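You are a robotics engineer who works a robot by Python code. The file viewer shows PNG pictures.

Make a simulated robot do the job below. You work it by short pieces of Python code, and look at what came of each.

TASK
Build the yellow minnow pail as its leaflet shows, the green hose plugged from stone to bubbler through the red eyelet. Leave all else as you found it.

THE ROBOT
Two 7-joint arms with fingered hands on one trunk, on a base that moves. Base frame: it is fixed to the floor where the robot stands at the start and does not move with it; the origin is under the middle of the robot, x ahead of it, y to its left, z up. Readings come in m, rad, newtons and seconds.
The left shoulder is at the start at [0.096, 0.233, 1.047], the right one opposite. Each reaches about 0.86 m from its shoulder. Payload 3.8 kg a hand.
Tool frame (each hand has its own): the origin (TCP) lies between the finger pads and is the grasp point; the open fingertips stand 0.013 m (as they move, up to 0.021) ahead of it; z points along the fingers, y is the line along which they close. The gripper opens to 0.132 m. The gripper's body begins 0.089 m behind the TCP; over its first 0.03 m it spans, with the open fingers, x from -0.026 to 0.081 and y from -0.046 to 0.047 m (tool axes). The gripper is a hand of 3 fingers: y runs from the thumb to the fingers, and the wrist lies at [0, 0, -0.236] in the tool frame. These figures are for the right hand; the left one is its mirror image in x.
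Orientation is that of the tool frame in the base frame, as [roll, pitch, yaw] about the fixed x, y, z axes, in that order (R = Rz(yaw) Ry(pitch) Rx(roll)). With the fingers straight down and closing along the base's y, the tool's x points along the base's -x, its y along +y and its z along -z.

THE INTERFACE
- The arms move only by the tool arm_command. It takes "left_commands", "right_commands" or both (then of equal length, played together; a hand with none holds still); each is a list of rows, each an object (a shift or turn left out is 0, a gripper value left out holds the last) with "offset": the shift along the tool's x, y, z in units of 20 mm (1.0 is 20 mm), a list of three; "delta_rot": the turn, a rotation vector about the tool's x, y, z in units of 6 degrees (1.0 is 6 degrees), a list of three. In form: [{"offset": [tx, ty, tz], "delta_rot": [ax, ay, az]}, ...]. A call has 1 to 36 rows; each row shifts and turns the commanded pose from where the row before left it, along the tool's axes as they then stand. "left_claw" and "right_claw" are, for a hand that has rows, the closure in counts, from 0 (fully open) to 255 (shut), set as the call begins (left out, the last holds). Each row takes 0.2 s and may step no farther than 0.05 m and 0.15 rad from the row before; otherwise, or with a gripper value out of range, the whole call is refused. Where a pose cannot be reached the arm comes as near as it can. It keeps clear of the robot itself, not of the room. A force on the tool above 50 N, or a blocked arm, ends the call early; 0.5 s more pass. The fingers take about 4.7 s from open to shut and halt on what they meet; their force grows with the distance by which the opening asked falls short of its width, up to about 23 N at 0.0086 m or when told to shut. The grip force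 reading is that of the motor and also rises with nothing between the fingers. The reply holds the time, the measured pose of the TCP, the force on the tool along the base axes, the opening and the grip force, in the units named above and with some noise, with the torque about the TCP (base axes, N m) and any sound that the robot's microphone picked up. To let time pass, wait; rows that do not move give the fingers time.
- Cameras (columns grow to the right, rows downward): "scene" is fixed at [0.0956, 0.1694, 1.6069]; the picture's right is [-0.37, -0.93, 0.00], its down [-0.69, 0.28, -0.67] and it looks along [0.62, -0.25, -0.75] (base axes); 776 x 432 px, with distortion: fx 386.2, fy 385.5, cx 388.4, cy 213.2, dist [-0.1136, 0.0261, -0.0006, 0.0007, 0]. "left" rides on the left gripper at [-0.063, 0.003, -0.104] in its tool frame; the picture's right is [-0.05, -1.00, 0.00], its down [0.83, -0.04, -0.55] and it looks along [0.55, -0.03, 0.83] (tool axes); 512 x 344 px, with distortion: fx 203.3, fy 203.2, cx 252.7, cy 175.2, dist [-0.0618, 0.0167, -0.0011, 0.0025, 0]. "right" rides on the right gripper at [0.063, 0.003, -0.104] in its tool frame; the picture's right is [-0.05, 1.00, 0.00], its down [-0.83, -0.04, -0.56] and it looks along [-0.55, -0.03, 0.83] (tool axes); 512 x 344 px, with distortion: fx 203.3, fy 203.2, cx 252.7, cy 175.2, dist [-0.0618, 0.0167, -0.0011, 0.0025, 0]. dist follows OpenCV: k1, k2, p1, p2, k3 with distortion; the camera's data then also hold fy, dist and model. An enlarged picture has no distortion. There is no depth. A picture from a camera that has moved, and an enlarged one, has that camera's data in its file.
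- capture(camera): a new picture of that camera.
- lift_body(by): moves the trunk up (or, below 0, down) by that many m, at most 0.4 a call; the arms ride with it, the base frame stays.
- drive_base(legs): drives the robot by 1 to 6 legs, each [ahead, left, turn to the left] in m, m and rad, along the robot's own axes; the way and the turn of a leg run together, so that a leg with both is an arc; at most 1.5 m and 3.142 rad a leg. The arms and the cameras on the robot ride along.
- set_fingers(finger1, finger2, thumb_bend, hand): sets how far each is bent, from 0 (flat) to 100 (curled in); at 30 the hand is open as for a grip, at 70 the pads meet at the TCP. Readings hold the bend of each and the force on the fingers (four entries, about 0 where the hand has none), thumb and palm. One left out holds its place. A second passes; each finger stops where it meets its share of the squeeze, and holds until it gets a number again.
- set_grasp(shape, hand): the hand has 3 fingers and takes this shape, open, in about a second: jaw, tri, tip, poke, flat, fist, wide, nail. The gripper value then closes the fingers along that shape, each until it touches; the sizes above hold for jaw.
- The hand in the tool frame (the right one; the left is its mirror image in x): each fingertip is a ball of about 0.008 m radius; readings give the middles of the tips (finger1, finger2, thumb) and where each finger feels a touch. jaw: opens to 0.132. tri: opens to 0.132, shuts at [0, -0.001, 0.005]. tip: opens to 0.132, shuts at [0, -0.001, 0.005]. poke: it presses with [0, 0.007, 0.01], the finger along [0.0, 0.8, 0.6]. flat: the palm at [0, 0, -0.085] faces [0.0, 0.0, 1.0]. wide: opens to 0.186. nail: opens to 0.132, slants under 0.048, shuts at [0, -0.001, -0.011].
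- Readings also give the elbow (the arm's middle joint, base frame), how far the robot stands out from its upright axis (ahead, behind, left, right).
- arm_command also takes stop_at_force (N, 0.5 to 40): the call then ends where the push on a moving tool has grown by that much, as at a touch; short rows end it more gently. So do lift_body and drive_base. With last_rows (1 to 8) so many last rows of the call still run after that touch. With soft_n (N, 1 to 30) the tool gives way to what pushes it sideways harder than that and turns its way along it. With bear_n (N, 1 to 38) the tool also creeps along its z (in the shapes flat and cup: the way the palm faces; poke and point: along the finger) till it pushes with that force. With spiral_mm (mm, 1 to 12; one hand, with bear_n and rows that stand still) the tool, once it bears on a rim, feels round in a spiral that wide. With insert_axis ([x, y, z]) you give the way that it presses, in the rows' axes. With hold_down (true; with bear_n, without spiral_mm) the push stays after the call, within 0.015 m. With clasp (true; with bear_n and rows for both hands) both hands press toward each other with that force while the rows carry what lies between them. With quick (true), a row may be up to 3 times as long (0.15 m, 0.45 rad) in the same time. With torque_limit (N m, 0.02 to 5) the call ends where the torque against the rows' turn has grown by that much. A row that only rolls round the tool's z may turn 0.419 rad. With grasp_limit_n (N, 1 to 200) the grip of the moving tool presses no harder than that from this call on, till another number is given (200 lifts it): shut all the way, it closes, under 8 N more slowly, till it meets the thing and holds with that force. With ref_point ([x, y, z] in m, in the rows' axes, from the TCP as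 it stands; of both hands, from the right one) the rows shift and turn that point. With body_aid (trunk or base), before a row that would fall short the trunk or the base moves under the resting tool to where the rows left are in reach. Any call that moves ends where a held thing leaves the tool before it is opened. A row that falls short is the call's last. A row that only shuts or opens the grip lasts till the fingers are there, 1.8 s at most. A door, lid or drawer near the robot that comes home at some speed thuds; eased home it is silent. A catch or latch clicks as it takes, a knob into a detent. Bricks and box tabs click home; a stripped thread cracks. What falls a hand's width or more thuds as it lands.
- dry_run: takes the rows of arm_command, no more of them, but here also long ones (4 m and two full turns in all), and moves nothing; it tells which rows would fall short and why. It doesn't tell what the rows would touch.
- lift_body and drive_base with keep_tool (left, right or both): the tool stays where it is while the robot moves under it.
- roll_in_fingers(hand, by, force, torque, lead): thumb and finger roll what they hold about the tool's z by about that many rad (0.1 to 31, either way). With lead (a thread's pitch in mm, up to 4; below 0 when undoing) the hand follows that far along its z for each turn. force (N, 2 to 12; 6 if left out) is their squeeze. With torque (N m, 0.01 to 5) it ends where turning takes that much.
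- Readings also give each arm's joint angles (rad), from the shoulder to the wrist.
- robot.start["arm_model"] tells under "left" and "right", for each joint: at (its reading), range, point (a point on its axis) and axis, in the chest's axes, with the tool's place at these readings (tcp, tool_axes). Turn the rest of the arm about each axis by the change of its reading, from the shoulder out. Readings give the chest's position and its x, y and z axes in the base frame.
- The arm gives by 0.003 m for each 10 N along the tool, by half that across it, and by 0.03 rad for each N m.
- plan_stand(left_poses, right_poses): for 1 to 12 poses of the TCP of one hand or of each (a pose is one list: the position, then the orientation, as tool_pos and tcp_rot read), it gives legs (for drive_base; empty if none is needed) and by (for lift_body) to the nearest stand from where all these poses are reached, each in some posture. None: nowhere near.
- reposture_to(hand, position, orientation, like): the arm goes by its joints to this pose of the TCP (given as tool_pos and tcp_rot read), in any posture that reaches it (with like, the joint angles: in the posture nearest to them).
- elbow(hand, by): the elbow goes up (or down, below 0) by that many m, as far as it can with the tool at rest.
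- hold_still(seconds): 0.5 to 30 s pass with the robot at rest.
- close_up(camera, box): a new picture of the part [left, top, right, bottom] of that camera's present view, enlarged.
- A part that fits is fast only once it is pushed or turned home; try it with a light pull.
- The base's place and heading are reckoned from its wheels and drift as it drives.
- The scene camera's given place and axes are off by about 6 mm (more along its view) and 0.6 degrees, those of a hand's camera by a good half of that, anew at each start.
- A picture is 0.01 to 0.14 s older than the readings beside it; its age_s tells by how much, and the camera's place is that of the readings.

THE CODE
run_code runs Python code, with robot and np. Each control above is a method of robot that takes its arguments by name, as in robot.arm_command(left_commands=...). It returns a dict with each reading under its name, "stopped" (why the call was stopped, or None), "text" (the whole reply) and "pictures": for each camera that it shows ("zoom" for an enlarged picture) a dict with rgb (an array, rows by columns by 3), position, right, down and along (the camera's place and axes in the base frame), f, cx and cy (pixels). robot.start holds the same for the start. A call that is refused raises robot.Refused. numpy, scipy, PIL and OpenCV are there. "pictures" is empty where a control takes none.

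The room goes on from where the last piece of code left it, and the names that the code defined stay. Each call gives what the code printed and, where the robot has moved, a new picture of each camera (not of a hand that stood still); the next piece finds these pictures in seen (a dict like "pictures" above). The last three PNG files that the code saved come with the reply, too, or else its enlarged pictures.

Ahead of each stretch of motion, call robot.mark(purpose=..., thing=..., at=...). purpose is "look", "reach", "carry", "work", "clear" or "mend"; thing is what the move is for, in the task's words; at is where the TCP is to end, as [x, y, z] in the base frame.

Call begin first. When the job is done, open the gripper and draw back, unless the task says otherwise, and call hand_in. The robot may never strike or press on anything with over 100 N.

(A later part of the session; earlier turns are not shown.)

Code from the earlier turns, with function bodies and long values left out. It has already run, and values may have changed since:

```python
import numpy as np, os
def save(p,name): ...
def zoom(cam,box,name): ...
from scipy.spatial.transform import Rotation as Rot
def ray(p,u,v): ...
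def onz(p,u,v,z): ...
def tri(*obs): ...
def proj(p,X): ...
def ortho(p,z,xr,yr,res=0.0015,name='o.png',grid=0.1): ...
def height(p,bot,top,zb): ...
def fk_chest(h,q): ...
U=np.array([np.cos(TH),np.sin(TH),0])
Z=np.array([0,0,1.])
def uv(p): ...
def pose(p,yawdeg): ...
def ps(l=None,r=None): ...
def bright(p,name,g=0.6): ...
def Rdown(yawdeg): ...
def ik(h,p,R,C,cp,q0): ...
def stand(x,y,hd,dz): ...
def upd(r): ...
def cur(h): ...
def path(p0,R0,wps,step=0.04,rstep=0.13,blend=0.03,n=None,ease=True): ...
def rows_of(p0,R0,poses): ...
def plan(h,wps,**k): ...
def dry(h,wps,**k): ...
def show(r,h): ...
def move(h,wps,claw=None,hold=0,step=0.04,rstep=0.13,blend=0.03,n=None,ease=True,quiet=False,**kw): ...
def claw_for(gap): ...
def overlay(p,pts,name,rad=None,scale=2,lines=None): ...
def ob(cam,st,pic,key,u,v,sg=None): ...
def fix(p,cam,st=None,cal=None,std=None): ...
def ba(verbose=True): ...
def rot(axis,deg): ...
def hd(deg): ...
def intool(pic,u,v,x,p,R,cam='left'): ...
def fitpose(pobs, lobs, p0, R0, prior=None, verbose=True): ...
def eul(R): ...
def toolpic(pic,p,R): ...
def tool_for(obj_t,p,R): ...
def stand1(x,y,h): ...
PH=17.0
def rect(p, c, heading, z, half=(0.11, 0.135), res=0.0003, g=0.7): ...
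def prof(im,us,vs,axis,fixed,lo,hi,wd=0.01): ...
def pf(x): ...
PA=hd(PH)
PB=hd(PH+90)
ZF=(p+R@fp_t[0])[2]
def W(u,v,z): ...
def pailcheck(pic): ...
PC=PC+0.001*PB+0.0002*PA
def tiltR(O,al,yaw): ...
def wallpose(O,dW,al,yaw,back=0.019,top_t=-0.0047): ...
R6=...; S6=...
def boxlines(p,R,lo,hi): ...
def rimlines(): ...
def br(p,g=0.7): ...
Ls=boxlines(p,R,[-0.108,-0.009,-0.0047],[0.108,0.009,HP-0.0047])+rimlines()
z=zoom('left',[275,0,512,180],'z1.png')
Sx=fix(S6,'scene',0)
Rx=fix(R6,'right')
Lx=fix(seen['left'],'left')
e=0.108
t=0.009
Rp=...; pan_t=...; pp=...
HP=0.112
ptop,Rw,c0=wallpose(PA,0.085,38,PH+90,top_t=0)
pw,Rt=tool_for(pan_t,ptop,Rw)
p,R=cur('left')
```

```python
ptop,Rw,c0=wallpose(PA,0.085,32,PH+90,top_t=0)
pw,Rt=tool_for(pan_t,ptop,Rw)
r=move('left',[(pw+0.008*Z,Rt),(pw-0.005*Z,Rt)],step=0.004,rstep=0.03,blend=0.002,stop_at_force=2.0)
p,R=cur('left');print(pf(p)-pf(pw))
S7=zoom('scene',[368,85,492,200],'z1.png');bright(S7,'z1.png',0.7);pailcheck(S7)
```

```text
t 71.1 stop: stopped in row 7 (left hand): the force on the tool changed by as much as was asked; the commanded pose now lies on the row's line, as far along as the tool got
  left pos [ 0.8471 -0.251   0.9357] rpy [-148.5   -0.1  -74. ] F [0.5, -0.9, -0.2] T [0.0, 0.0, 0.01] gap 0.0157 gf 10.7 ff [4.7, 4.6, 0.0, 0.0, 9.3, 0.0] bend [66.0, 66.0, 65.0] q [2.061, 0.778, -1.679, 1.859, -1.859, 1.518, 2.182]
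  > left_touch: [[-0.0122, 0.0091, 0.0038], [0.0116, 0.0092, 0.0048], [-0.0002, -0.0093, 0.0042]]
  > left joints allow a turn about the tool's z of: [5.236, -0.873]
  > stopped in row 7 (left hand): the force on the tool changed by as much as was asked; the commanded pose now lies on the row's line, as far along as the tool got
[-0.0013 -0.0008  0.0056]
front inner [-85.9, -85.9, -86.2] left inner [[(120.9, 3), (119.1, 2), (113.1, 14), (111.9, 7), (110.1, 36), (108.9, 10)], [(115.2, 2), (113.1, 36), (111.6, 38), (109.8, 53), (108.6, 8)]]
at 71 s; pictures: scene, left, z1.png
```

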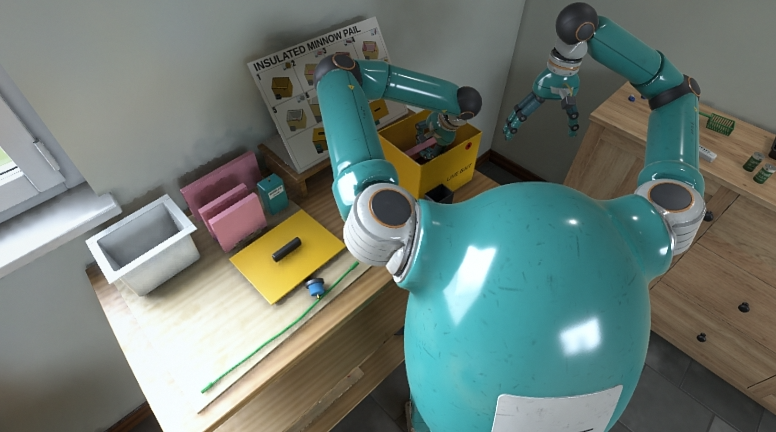

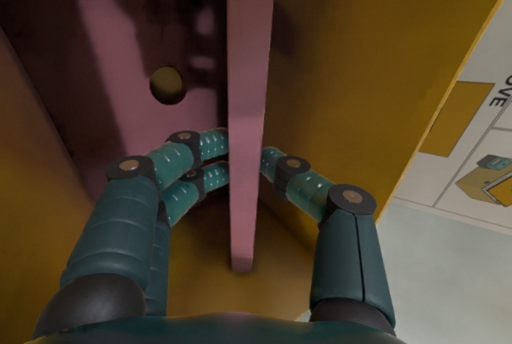

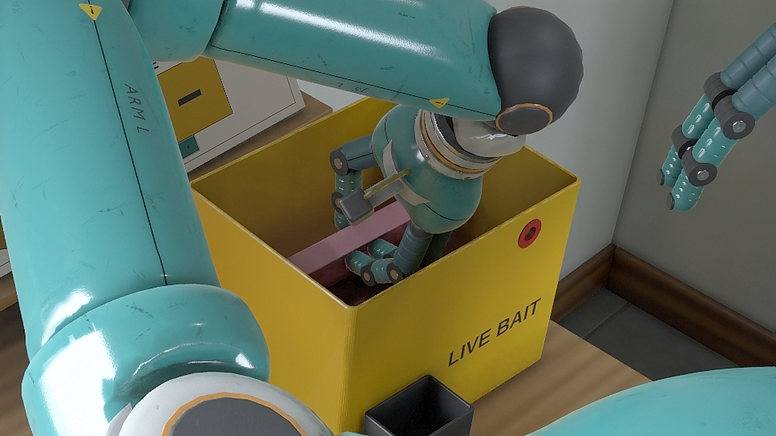

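```python
PC=PC-0.001*PA;HP=0.1165
def arcpose(O,dW,lam,al,yaw,depth,half,inner=+1,back=0.018):
    R=tiltR(O,al,yaw);s_,c_=np.sin(np.radians(lam)),np.cos(np.radians(lam))
    F=np.r_[PC[:2],ZF]+(dW-back)*O+(HP-depth)*(-s_*O+c_*Z)-0.008*(c_*O+s_*Z)
    return F-R@np.array([0,inner*half,0.005 if inner>0 else 0.004]),R
e2=arcpose(PA,0.085,2,42,PH+90,0.006,0.013)
robot.mark(purpose='work',thing='long pink wall panel',at=[float(x) for x in e2[0]])
print(pf(arcpose(PA,0.085,32,32,PH+90,0.014,0.017)[0]),pf(cur('left')[0]))
r=move('left',[],claw=claw_for(0.025),hold=2)
r=move('left',[arcpose(PA,0.085,l_,a_,PH+90,d_,0.0205) for l_,a_,d_ in[(27,34,0.012),(20,38,0.009),(12,42,0.007)]],step=0.008,rstep=0.04,blend=0.003,stop_at_force=3)
z=zoom('left',[120,60,400,300],'z1.png');bright(z,'z1.png',0.7)
S7=zoom('scene',[385,90,475,165],'z2.png');bright(S7,'z2.png',0.7)
```

```text
[ 0.0177 -0.     -0.0601] [ 0.0188  0.0002 -0.0585]
t 72.3 stop: None
  left pos [ 0.8473 -0.2509  0.9355] rpy [-148.5   -0.1  -74. ] F [-0.7, 0.0, 0.3] T [0.03, 0.0, -0.04] gap 0.0242 gf 0.0 ff [0.0, 0.1, 0.0, 0.0, 0.0, 0.0] bend [63.0, 63.0, 62.0] q [2.059, 0.778, -1.679, 1.859, -1.859, 1.517, 2.182]
  > left joints allow a turn about the tool's z of: [5.236, -0.873]
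t 74.4 stop: None
  left pos [ 0.876  -0.2419  0.9606] rpy [-138.1    0.1  -72.9] F [-0.2, -0.5, -0.4] T [0.01, 0.0, 0.0] gap 0.0244 gf 0.1 ff [0.0, 0.0, 0.1, 0.0, 0.1, 0.1] bend [63.0, 63.0, 62.0] q [2.105, 0.757, -1.731, 1.85, -1.962, 1.597, 2.218]
  > left joints allow a turn about the tool's z of: [5.236, -1.047]
at 74 s; pictures: scene, left, z1.png, z2.png
```

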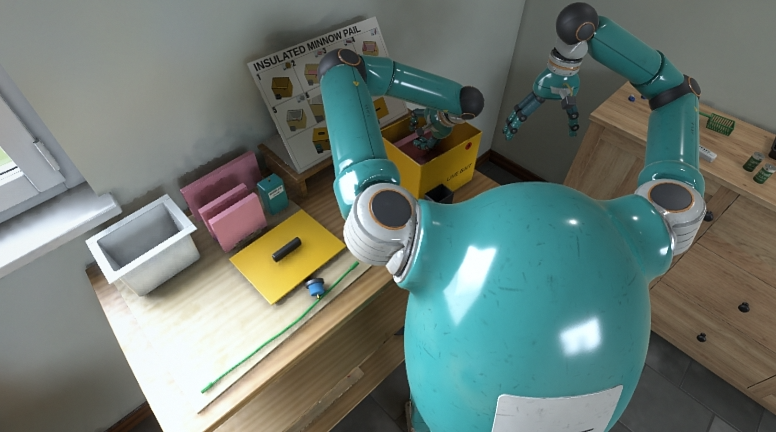

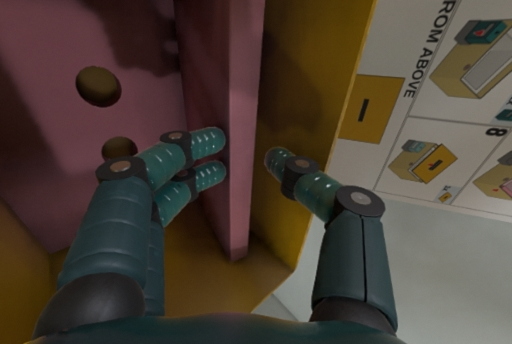

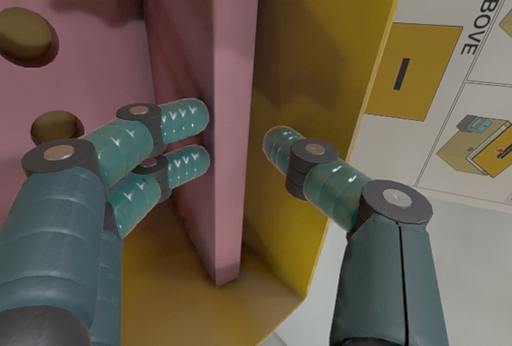

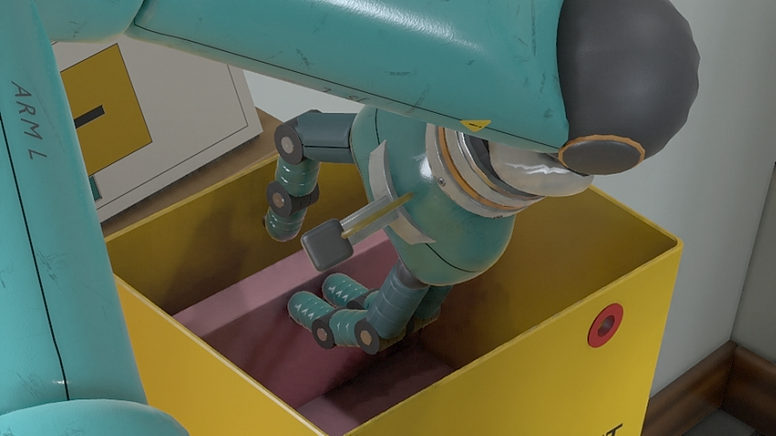

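```python
r=move('left',[e2],claw=claw_for(0.011),step=0.003,stop_at_force=2)
Lc=robot.capture(camera='left')['pictures']['left'];Lx=fix(Lc,'left')
def seat(O,dW,half): 
    Rr=np.stack([O,np.cross(Z,O),Z],1);return boxlines(np.r_[PC[:2],ZF],Rr,[dW-0.018,-half,0],[dW,half,HP])
overlay(br(Lx),[],'o1.png',lines=seat(PA,0.085,0.108)+rimlines())
S7=zoom('scene',[385,90,475,165],'z2.png');bright(S7,'z2.png',0.7)
```

```text
t 76.0 stop: None
  left pos [ 0.8896 -0.2383  0.96  ] rpy [-138.1    0.1  -72.8] F [-0.2, 0.7, -0.5] T [0.0, 0.01, 0.0] gap 0.0111 gf 0.0 ff [0.1, 0.0, 0.0, 0.1, 0.0, 0.0] bend [67.0, 67.0, 67.0] q [2.098, 0.771, -1.735, 1.826, -1.974, 1.58, 2.187]
  > left joints allow a turn about the tool's z of: [5.236, -0.873]
code20:10: RuntimeWarning: invalid value encountered in cast
  q=proj(p,np.linspace(a,b,12));cv2.polylines(im,[((q+0.5)*scale).astype('i4')],False,(0,0,255),1,cv2.LINE_AA)
at 76 s; pictures: scene, left, o1.png, z2.png
```

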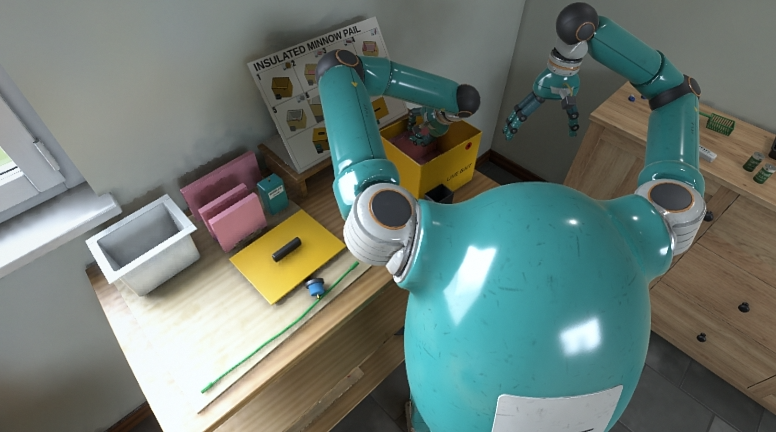

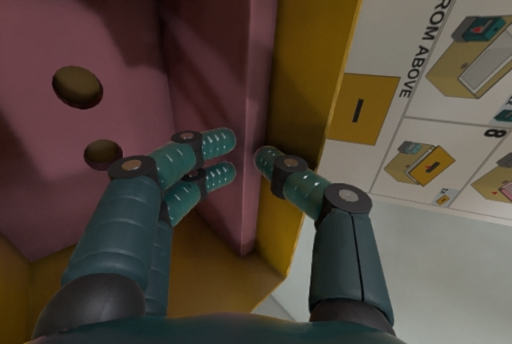

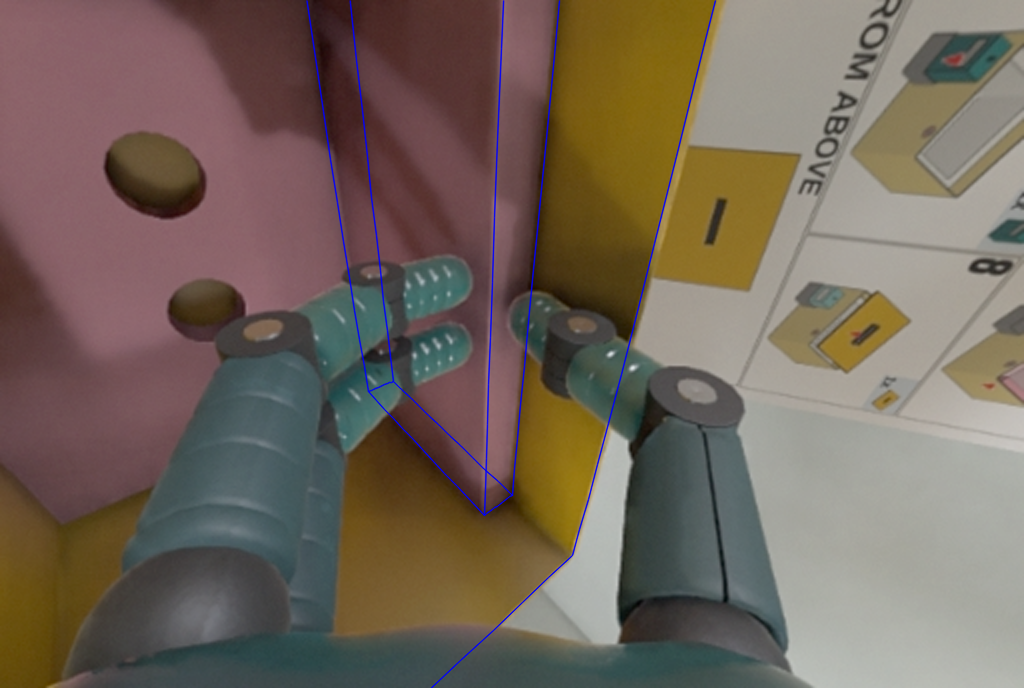

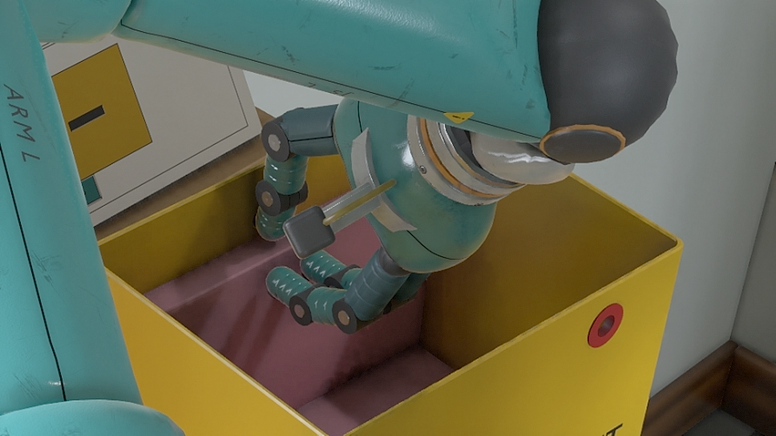

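```python
ZT=0.942
p,R=cur('left')
robot.mark(purpose='clear',thing='long pink wall panel',at=[float(x) for x in p-0.03*PA+0.08*Z])
r=move('left',[(p-0.012*PA+0.012*Z,R),(p-0.035*PA+0.085*Z,tiltR(PA,32,107))],step=0.03,blend=0.01,quiet=True)
Rl=tiltR(U,8,113.9);g=W(0.995,-0.125,ZT-0.013)-Rl@np.array([0,0,0.0045])
robot.mark(purpose='reach',thing='second long pink wall panel',at=[float(x) for x in g])
r=move('left',[(W(0.73,-0.22,1.04),tiltR(U,15,111)),(g+0.07*Z-0.04*U,Rl),(g+0.04*Z,Rl)],claw=claw_for(0.027),blend=0.04)
L5=robot.capture(camera='left')['pictures']['left']
overlay(br(fix(L5,'left')),[],'o1.png',lines=boxlines(W(0.995,-0.125,ZT),rot(Z,23.9),[-0.009,-0.108,0],[0.009,0.08,0])[:1])
S5p=zoom('scene',[365,95,495,200],'z3.png');bright(S5p,'z3.png',0.7);pailcheck(S5p)
```

```text
t 81.4 stop: None
  left pos [0.9578 0.2932 0.9718] rpy [-172.     0.1  -65.9] F [0.0, -0.1, 0.1] T [-0.01, 0.02, -0.02] gap 0.0265 gf 0.0 ff [0.0, 0.0, 0.0, 0.1, 0.0, 0.0] bend [62.0, 62.0, 62.0] q [1.855, 1.813, -1.751, 1.246, -1.302, 1.325, 0.56]
  > left joints allow a turn about the tool's z of: [3.491, -2.443]
front inner [-85.0, -85.0, -85.0] left inner [[(113.4, 13), (111.9, 5), (110.1, 39), (108.9, 8)], [(113.4, 34), (111.6, 24), (110.1, 48), (109.2, 17)]]
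at 81 s; pictures: scene, left, o1.png, z3.png
```

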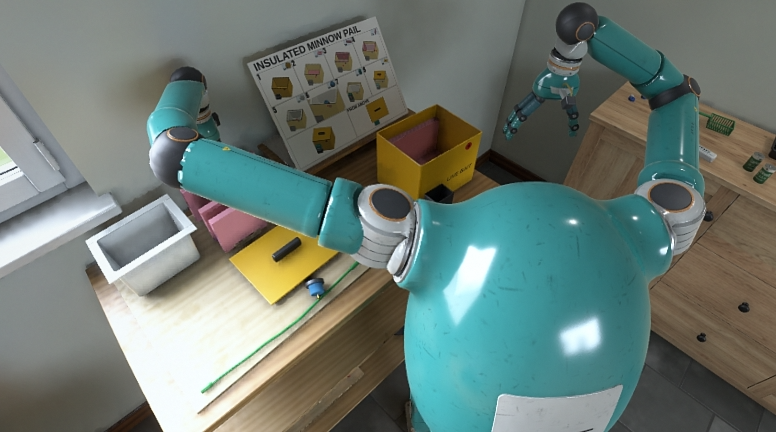

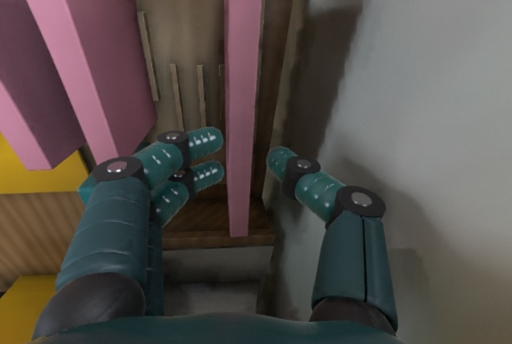

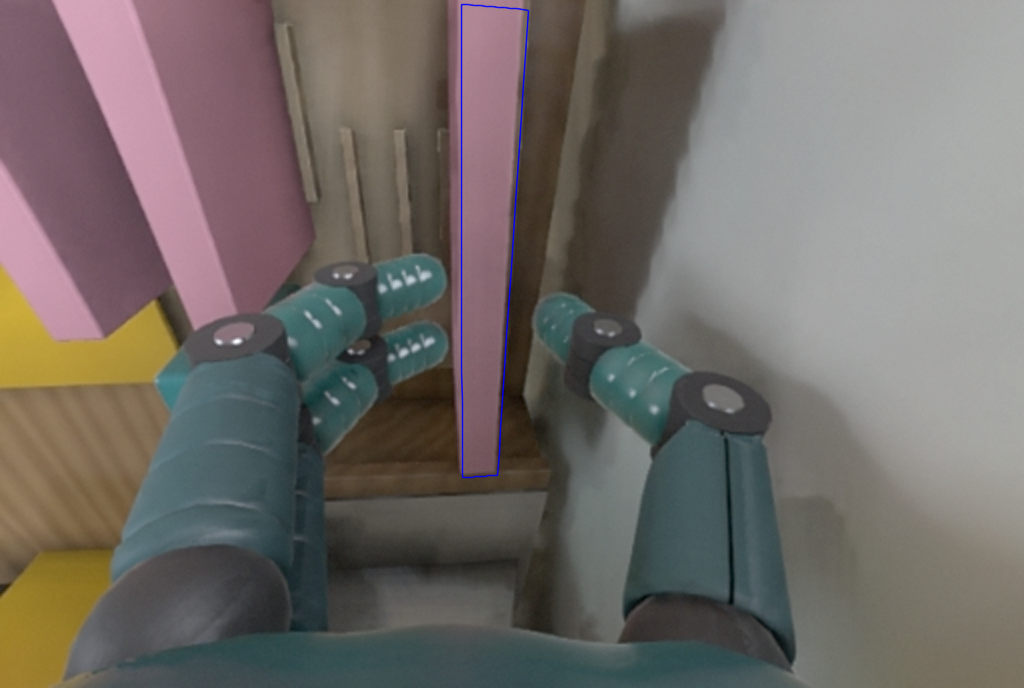

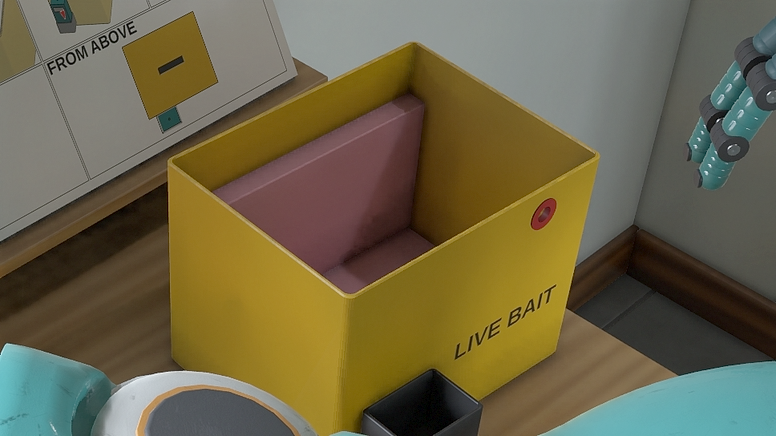

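```python
g=g-0.0005*U
r=move('left',[(g,tiltR(U,8,114.2))],step=0.012,stop_at_force=4,quiet=True);print(r['stopped'])
r=move('left',[],claw=255,hold=3,grasp_limit_n=10)
p,R=cur('left')
pan_t=(R.T@(W(0.9945,-0.1245,ZT)-p),R.T@Rdown(114.2));print(pan_t[0],eul(pan_t[1]))
O=-PA
ptop,Rw,c0=wallpose(O,0.085,32,PH+90,top_t=0,back=0.0195)
pw,Rt=tool_for(pan_t,ptop,Rw)
hov=pw+(PC[2]+0.010-ZF)*Z-0.012*O
wps=[(p+0.135*Z,R),(W(0.78,-0.15,1.10),Rdown(112)),(W(0.67,-0.33,1.12),tiltR(O,12,PH+92)),(hov,Rt)]
d=dry('left',wps+[(pw,Rt),arcpose(O,0.085,12,42,PH+90,0.007,0.0205,-1),arcpose(O,0.085,2,42,PH+90,0.006,0.013,-1)],step=0.045)
```

```text
None
t 85.0 stop: None
  left pos [0.9576 0.2932 0.9347] rpy [-171.8    0.2  -65.9] F [0.7, -0.2, -1.2] T [0.0, 0.02, 0.0] gap 0.0143 gf 10.3 ff [4.1, 4.6, 0.0, 0.0, 8.4, 0.1] bend [65.0, 65.0, 66.0] q [1.864, 1.796, -1.881, 1.271, -1.264, 1.201, 0.569]
  > left_touch: [[-0.0118, 0.0097, 0.0047], [0.0106, 0.0107, 0.0059], [-0.0004, -0.008, 0.0027]]
  > left joints allow a turn about the tool's z of: [3.491, -2.443]
[-0.0006 -0.0019 -0.0071] [-8.17  0.16 -0.11]
every row is in reach
left fingertips at the last pose, as now bent (base frame): [[0.752, -0.267, 0.969], [0.759, -0.29, 0.969], [0.778, -0.272, 0.949]]
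at 85 s; pictures: scene, left
```

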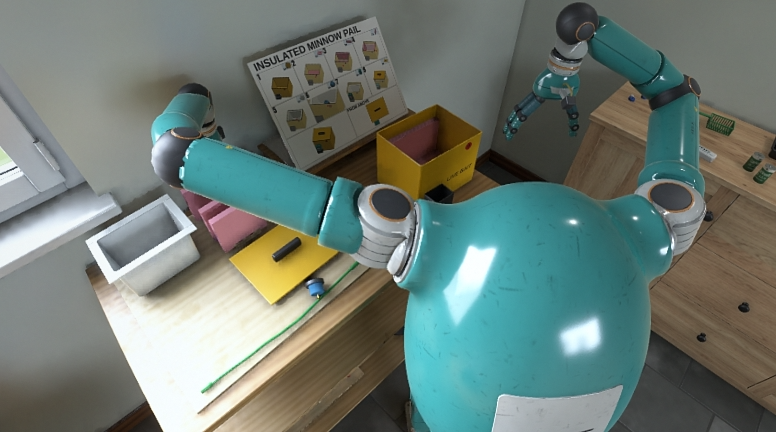

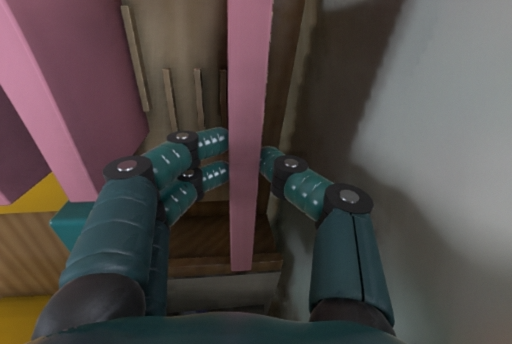

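```python
robot.mark(purpose='carry',thing='second long pink wall panel',at=[float(x) for x in pw])
r=move('left',wps,step=0.035,blend=0.03)
p,R=cur('left')
S6=zoom('scene',[368,70,492,180],'z1.png');R6=zoom('right',[295,100,512,280],'z2.png');L6=robot.capture(camera='left')['pictures']['left']
Ls=boxlines(p+R@pan_t[0],R@pan_t[1],[-0.108,-0.009,0],[0.108,0.009,HP])
overlay(br(fix(S6,'scene',0)),[],'z1.png',lines=Ls,scale=2);overlay(br(fix(R6,'right')),[],'z2.png',lines=Ls)
```

```text
t 90.5 stop: None
  left pos [ 0.8248 -0.2577  1.1046] rpy [156.3  -0.1 -73.2] F [-0.1, 0.8, 0.0] T [0.02, -0.02, 0.02] gap 0.0143 gf 10.4 ff [4.1, 4.4, 0.0, 0.0, 8.5, 0.0] bend [65.0, 65.0, 66.0] q [2.194, 0.862, -1.559, 1.126, -0.768, 1.74, 1.424]
  > left_touch: [[-0.0123, 0.0098, 0.0047], [0.0109, 0.0108, 0.0062], [0.0, -0.0087, 0.0036]]
  > left joints allow a turn about the tool's z of: [4.538, -1.92]
at 90 s; pictures: scene, left, z1.png, z2.png
```

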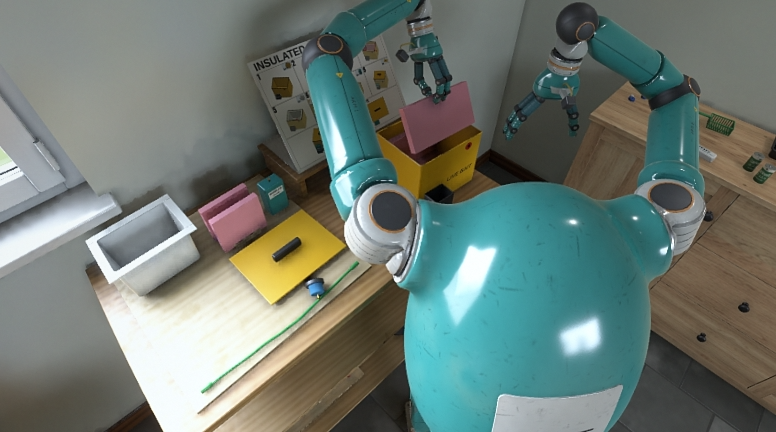

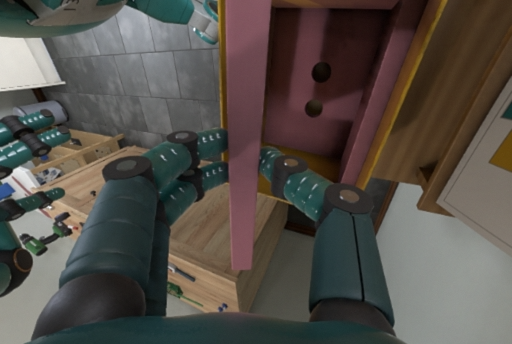

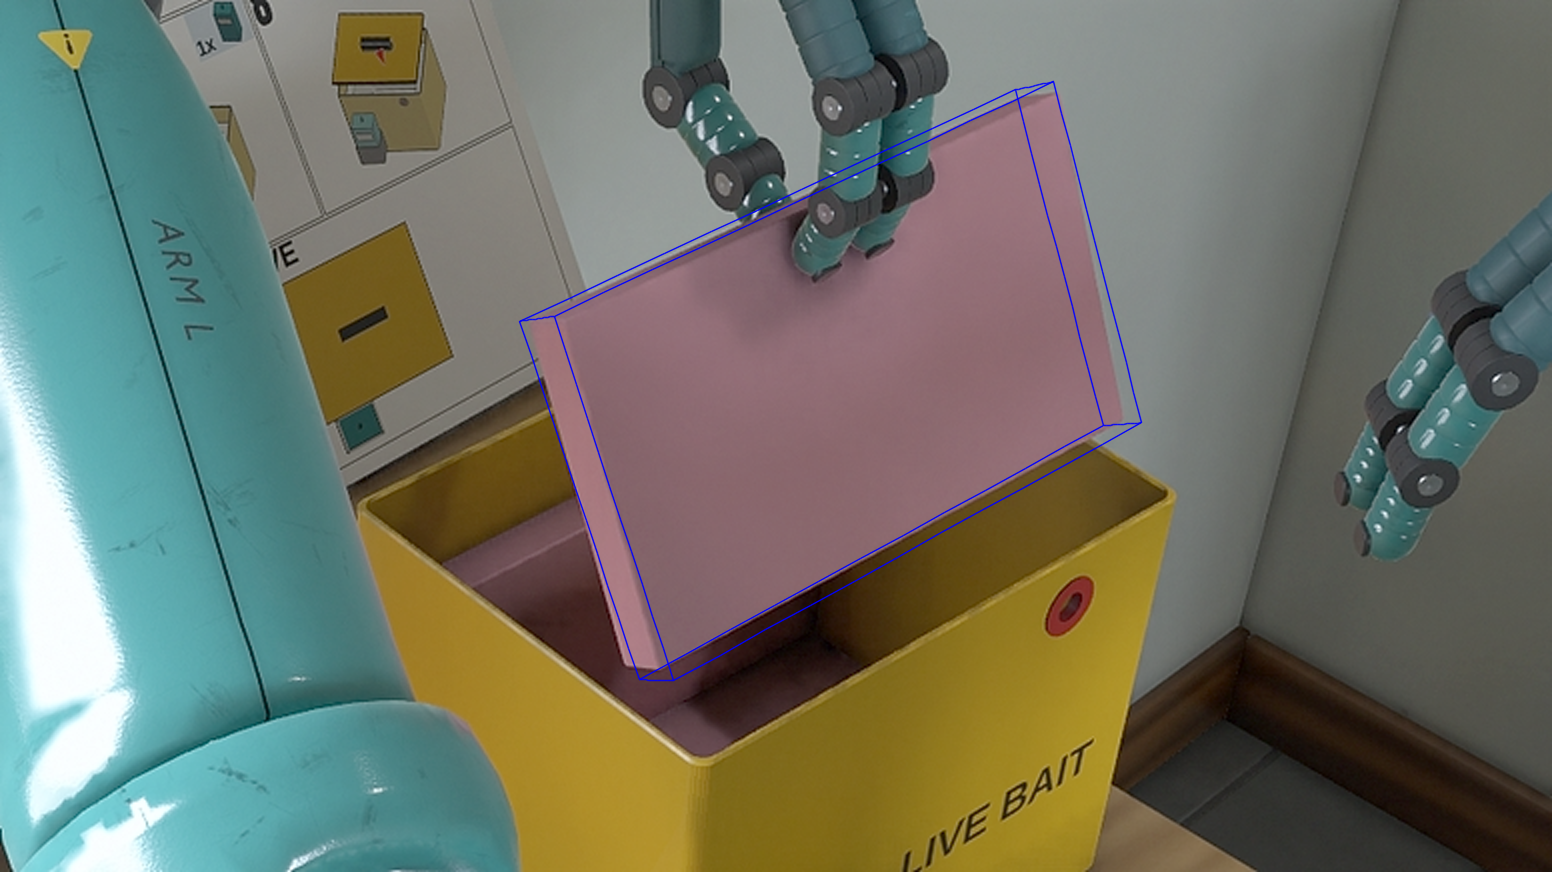

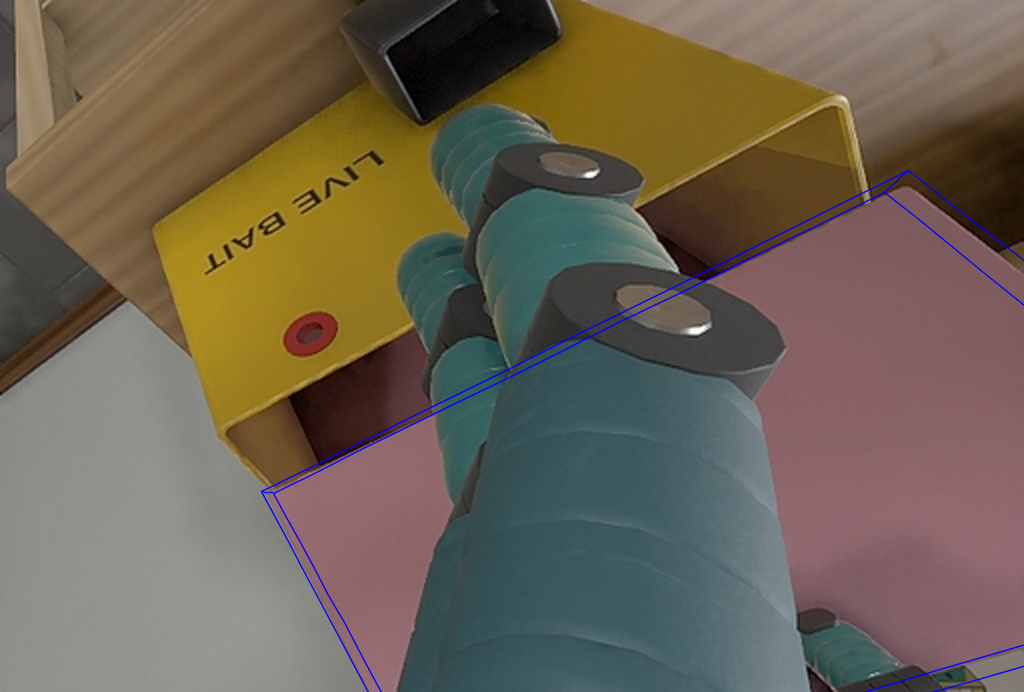

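```python
Sx=fix(S6,'scene',0);Rx=fix(R6,'right');Lx=fix(L6,'left');h2=lambda u,v:(u/2-.5,v/2-.5)
for H_ in(0.113,0.1165,0.115):
  pp,Rp=fitpose([(Sx,[-e,t,0],*h2(569,315)),(Sx,[e,t,0],*h2(1059,91)),(Sx,[e,t,H_],*h2(1125,422)),(Sx,[-e,t,H_],*h2(658,671)),(Sx,[-e,-t,0],*h2(533,320)),(Sx,[-e,-t,H_],*h2(623,669)),(Rx,[-e,t,H_],*h2(908,183)),(Rx,[e,t,H_],*h2(267,492)),(Lx,[e,t,0],231,270),(Lx,[e,-t,0],252,270)],
   [(Rx,[e,t,0],[e,t,H_],*h2(371,690)),(Lx,[-e,t,0],[e,t,0],227,1),(Lx,[-e,-t,0],[e,-t,0],272,1)],p+R@pan_t[0],R@pan_t[1])
  print(H_,R.T@(pp-p),eul(R.T@Rp))
for m in([-e,t,H_],[e,t,H_],[-e,t,0],[e,t,0]):print(pf(pp+Rp@np.array(m)))
```

```text
res mm [-0.9 -0.6 -0.8  0.3 -0.3  0.7 -0.6 -0.5 -0.3  0.1 -0.6  0.4 -0.4  0.6 -1.   0.2  0.2  0.1 -0.2  0.2  0.  -0.1  0.2 -0.2  0.1  0.4 -0.8  0.1  0.   0.  -1.3
  0.8  0.2]
0.113 [ 0.0005  0.0006 -0.0057] [-3.47 -0.57 -0.65]
res mm [-0.4  0.9 -1.2  1.   1.1  0.3 -1.7 -1.8 -0.4 -0.7 -2.1  0.4  0.1  2.2 -1.4 -0.5 -1.1  0.1  1.  -0.9 -0.  -0.2 -1.3 -0.2  1.4  0.7 -1.4  1.4  0.5 -0.6 -1.2
  1.1  0.2]
0.1165 [ 0.0005  0.0007 -0.0074] [-2.88 -0.56 -0.68]
res mm [-0.6  0.3 -1.   0.7  0.5  0.5 -1.2 -1.2 -0.3 -0.4 -1.5  0.4 -0.2  1.5 -1.2 -0.2 -0.5  0.1  0.5 -0.4  0.  -0.1 -0.7 -0.2  0.9  0.6 -1.1  0.9  0.3 -0.4 -1.2
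  1.   0.2]
0.115 [ 0.0005  0.0006 -0.0067] [-3.14 -0.57 -0.67]
[-0.0627  0.1089  0.0196]
[-0.0621 -0.1071  0.0168]
[-0.0107  0.1077  0.1222]
[-0.0101 -0.1083  0.1194]
at 90 s; pictures: none, as the robot has not moved
```

```python
HP=0.1125;ZF=0.842
pan_t=(np.array([0.0005,0.0006,-0.0055]),Rot.from_euler('xyz',[-3.5,-0.57,-0.65],degrees=True).as_matrix())
def lower_panel(O,dW,yaw,al=30):
    ptop,Rw,c0=wallpose(O,dW,al,yaw,top_t=0,back=0.0185)
    pw,Rt=tool_for(pan_t,ptop,Rw)
    r=move('left',[(pw+(PC[2]+0.005-ZF)*Z-0.011*O,Rt),(pw+0.10*Z-0.008*O,Rt),(pw+0.02*Z,Rt),(pw-0.005*Z,Rt)],step=0.01,blend=0.003,stop_at_force=2.0)
    p,R=cur('left');dz=(p-pw)[2];print('off',pf(p)-pf(pw));return dz
def tip_up(O,dW,yaw,inner,al=42):
    e2=arcpose(O,dW,2,al,yaw,0.006,0.013,inner)
    robot.mark(purpose='work',thing='pink wall panel',at=[float(x) for x in e2[0]])
    r=move('left',[],claw=claw_for(0.025),hold=1,quiet=True)
    r=move('left',[arcpose(O,dW,l_,a_,yaw,d_,0.0205,inner) for l_,a_,d_ in[(26,al-10,0.010),(19,al-5,0.008),(12,al,0.007)]],step=0.008,rstep=0.05,blend=0.003,stop_at_force=3)
    return e2,r
dz=lower_panel(O,0.085,PH+90)
if abs(dz)<0.0045:
    e2,r=tip_up(O,0.085,PH+90,-1)
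Lc=robot.capture(camera='left')['pictures']['left'];overlay(br(fix(Lc,'left')),[],'o1.png',lines=seat(O,0.085,0.09))
```

```text
t 98.1 stop: stopped in row 19 (left hand): the force on the tool changed by as much as was asked; the commanded pose now lies on the row's line, as far along as the tool got
  left pos [ 0.8103 -0.2621  0.9365] rpy [153.2  -0.7 -73.2] F [1.1, 0.0, 0.7] T [-0.04, 0.01, 0.0] gap 0.0144 gf 9.9 ff [4.1, 5.2, 0.0, 0.0, 9.1, 0.0] bend [66.0, 66.0, 67.0] q [1.939, 0.862, -1.623, 1.318, -0.848, 1.412, 1.379]
  > left_touch: [[-0.0115, 0.0088, 0.0048], [0.011, 0.0087, 0.0048], [-0.0005, -0.0092, 0.0036]]
  > left joints allow a turn about the tool's z of: [4.538, -2.094]
  > stopped in row 19 (left hand): the force on the tool changed by as much as was asked; the commanded pose now lies on the row's line, as far along as the tool got
off [ 0.0003 -0.0001 -0.0022]
t 101.4 stop: None
  left pos [ 0.7814 -0.2705  0.9597] rpy [138.3  -0.1 -73.3] F [-0.5, -1.0, 0.5] T [0.01, 0.0, 0.03] gap 0.0238 gf 0.1 ff [0.0, 0.1, 0.0, 0.0, 0.0, 0.0] bend [63.0, 63.0, 63.0] q [1.873, 0.833, -1.546, 1.22, -0.658, 1.543, 1.33]
  > left joints allow a turn about the tool's z of: [4.538, -2.094]
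at 101 s; pictures: scene, left, o1.png
```

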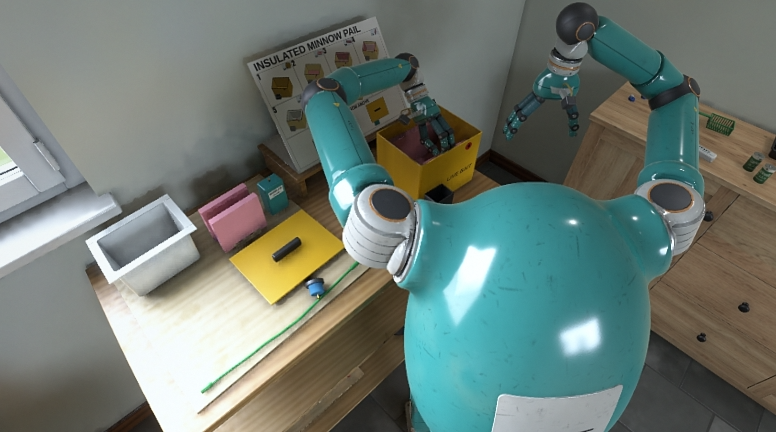

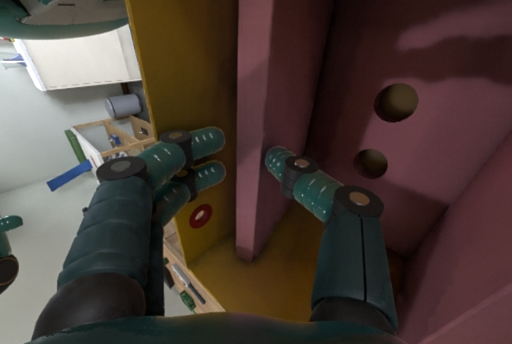

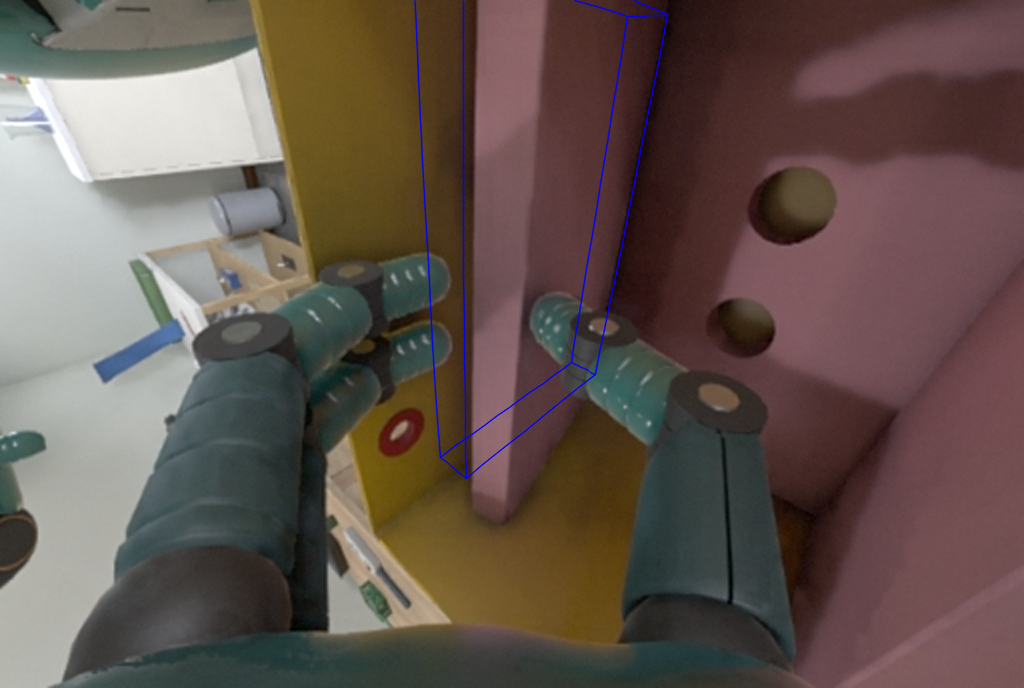

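```python
r=move('left',[e2],claw=claw_for(0.011),step=0.003,stop_at_force=2)
Lc=robot.capture(camera='left')['pictures']['left'];overlay(br(fix(Lc,'left')),[],'o1.png',lines=seat(O,0.085,0.09))
p,R=cur('left')
for O_,inn in((-PB,1),(PB,-1)):
    pw_,Rw_,_=wallpose(O_,0.11,28,PH,top_t=-0.007)
    d=dry('left',[(p+0.1*Z,R),(pw_+0.165*Z,Rw_),(pw_,Rw_),arcpose(O_,0.11,12,42,PH,0.007,0.0205,inn),arcpose(O_,0.11,2,42,PH,0.006,0.013,inn)],step=0.04,rstep=0.14)
```

```text
t 102.9 stop: None
  left pos [ 0.7705 -0.2755  0.9599] rpy [137.9   0.1 -73.3] F [1.1, 0.8, -0.2] T [-0.04, 0.04, -0.05] gap 0.0099 gf 0.1 ff [0.9, 0.4, 0.0, 0.0, 0.0, 0.0] bend [67.0, 67.0, 67.0] q [1.876, 0.833, -1.545, 1.255, -0.653, 1.524, 1.358]
  > left_touch: [[-0.0108, 0.0361, -0.0038], [0.0124, 0.0361, -0.0038], -]
  > left joints allow a turn about the tool's z of: [4.538, -2.094]
every row is in reach
left fingertips at the last pose, as now bent (base frame): [[0.864, -0.33, 0.948], [0.841, -0.337, 0.948], [0.858, -0.353, 0.966]]
every row is in reach
left fingertips at the last pose, as now bent (base frame): [[0.81, -0.158, 0.964], [0.787, -0.165, 0.964], [0.804, -0.18, 0.946]]
at 103 s; pictures: scene, left, o1.png
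```

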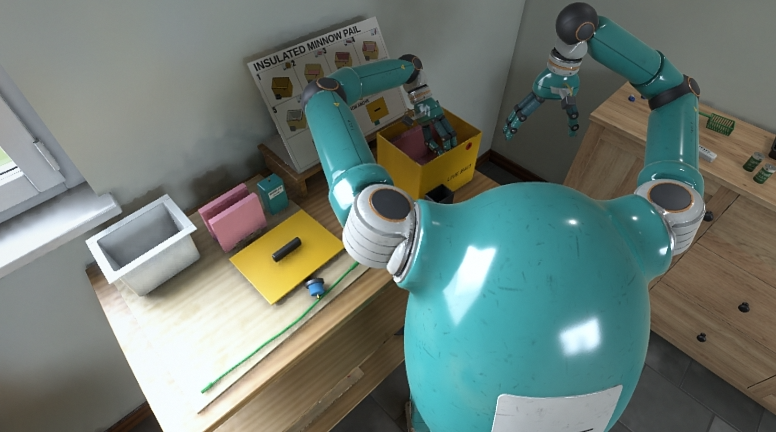

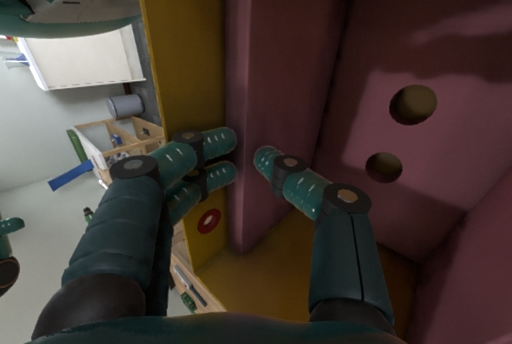

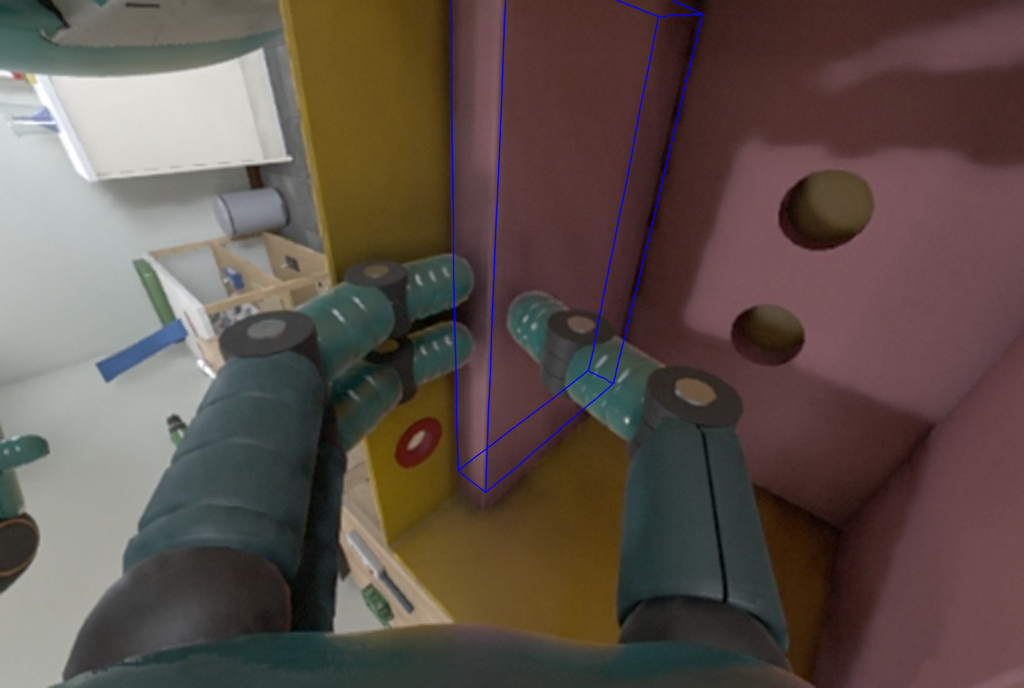

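```python
def leave(O,yaw,thing):
    p,R=cur('left')
    robot.mark(purpose='clear',thing=thing,at=[float(x) for x in p-0.035*O+0.085*Z])
    return move('left',[(p-0.012*O+0.012*Z,R),(p-0.035*O+0.085*Z,tiltR(O,30,yaw))],step=0.03,blend=0.01,quiet=True)
leave(O,107,'second long pink wall panel')
Rl=Rdown(113.9);g=W(0.8463,-0.0805,ZT-0.0095)
robot.mark(purpose='reach',thing='short pink wall panel',at=[float(x) for x in g])
r=move('left',[(W(0.72,-0.22,1.04),Rdown(111)),(g+0.06*Z-0.02*U,Rl),(g+0.04*Z,Rl)],claw=claw_for(0.026),blend=0.04)
L5=robot.capture(camera='left')['pictures']['left']
overlay(br(fix(L5,'left')),[],'o1.png',lines=boxlines(W(0.8463,-0.0805,0.9405),rot(Z,23.9),[-0.009,-0.065,0],[0.009,0.065,0])[:1]+boxlines(W(0.896,-0.0805,0.9405),rot(Z,23.9),[-0.009,-0.065,0],[0.009,0.065,0])[:1])
S5p=zoom('scene',[365,95,495,200],'z3.png');bright(S5p,'z3.png',0.7);pailcheck(S5p)
```

```text
t 108.0 stop: None
  left pos [0.8046 0.275  0.9729] rpy [179.9   0.2 -66.3] F [-0.8, -0.2, 0.2] T [-0.04, -0.04, -0.01] gap 0.0253 gf 0.2 ff [0.1, 0.0, 0.1, 0.0, 0.1, 0.1] bend [62.0, 62.0, 63.0] q [2.047, 2.215, -1.82, 1.799, -1.361, 1.508, 0.735]
  > left joints allow a turn about the tool's z of: [3.665, -2.269]
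front inner [-86.5, -86.5, -86.2] left inner [[(114.6, 3), (113.4, 20), (112.2, 6), (111.3, 4), (110.1, 39), (109.2, 10)], [(114.3, 4), (113.1, 35), (111.6, 25), (109.8, 50), (108.9, 18)]]
at 108 s; pictures: scene, left, o1.png, z3.png
```

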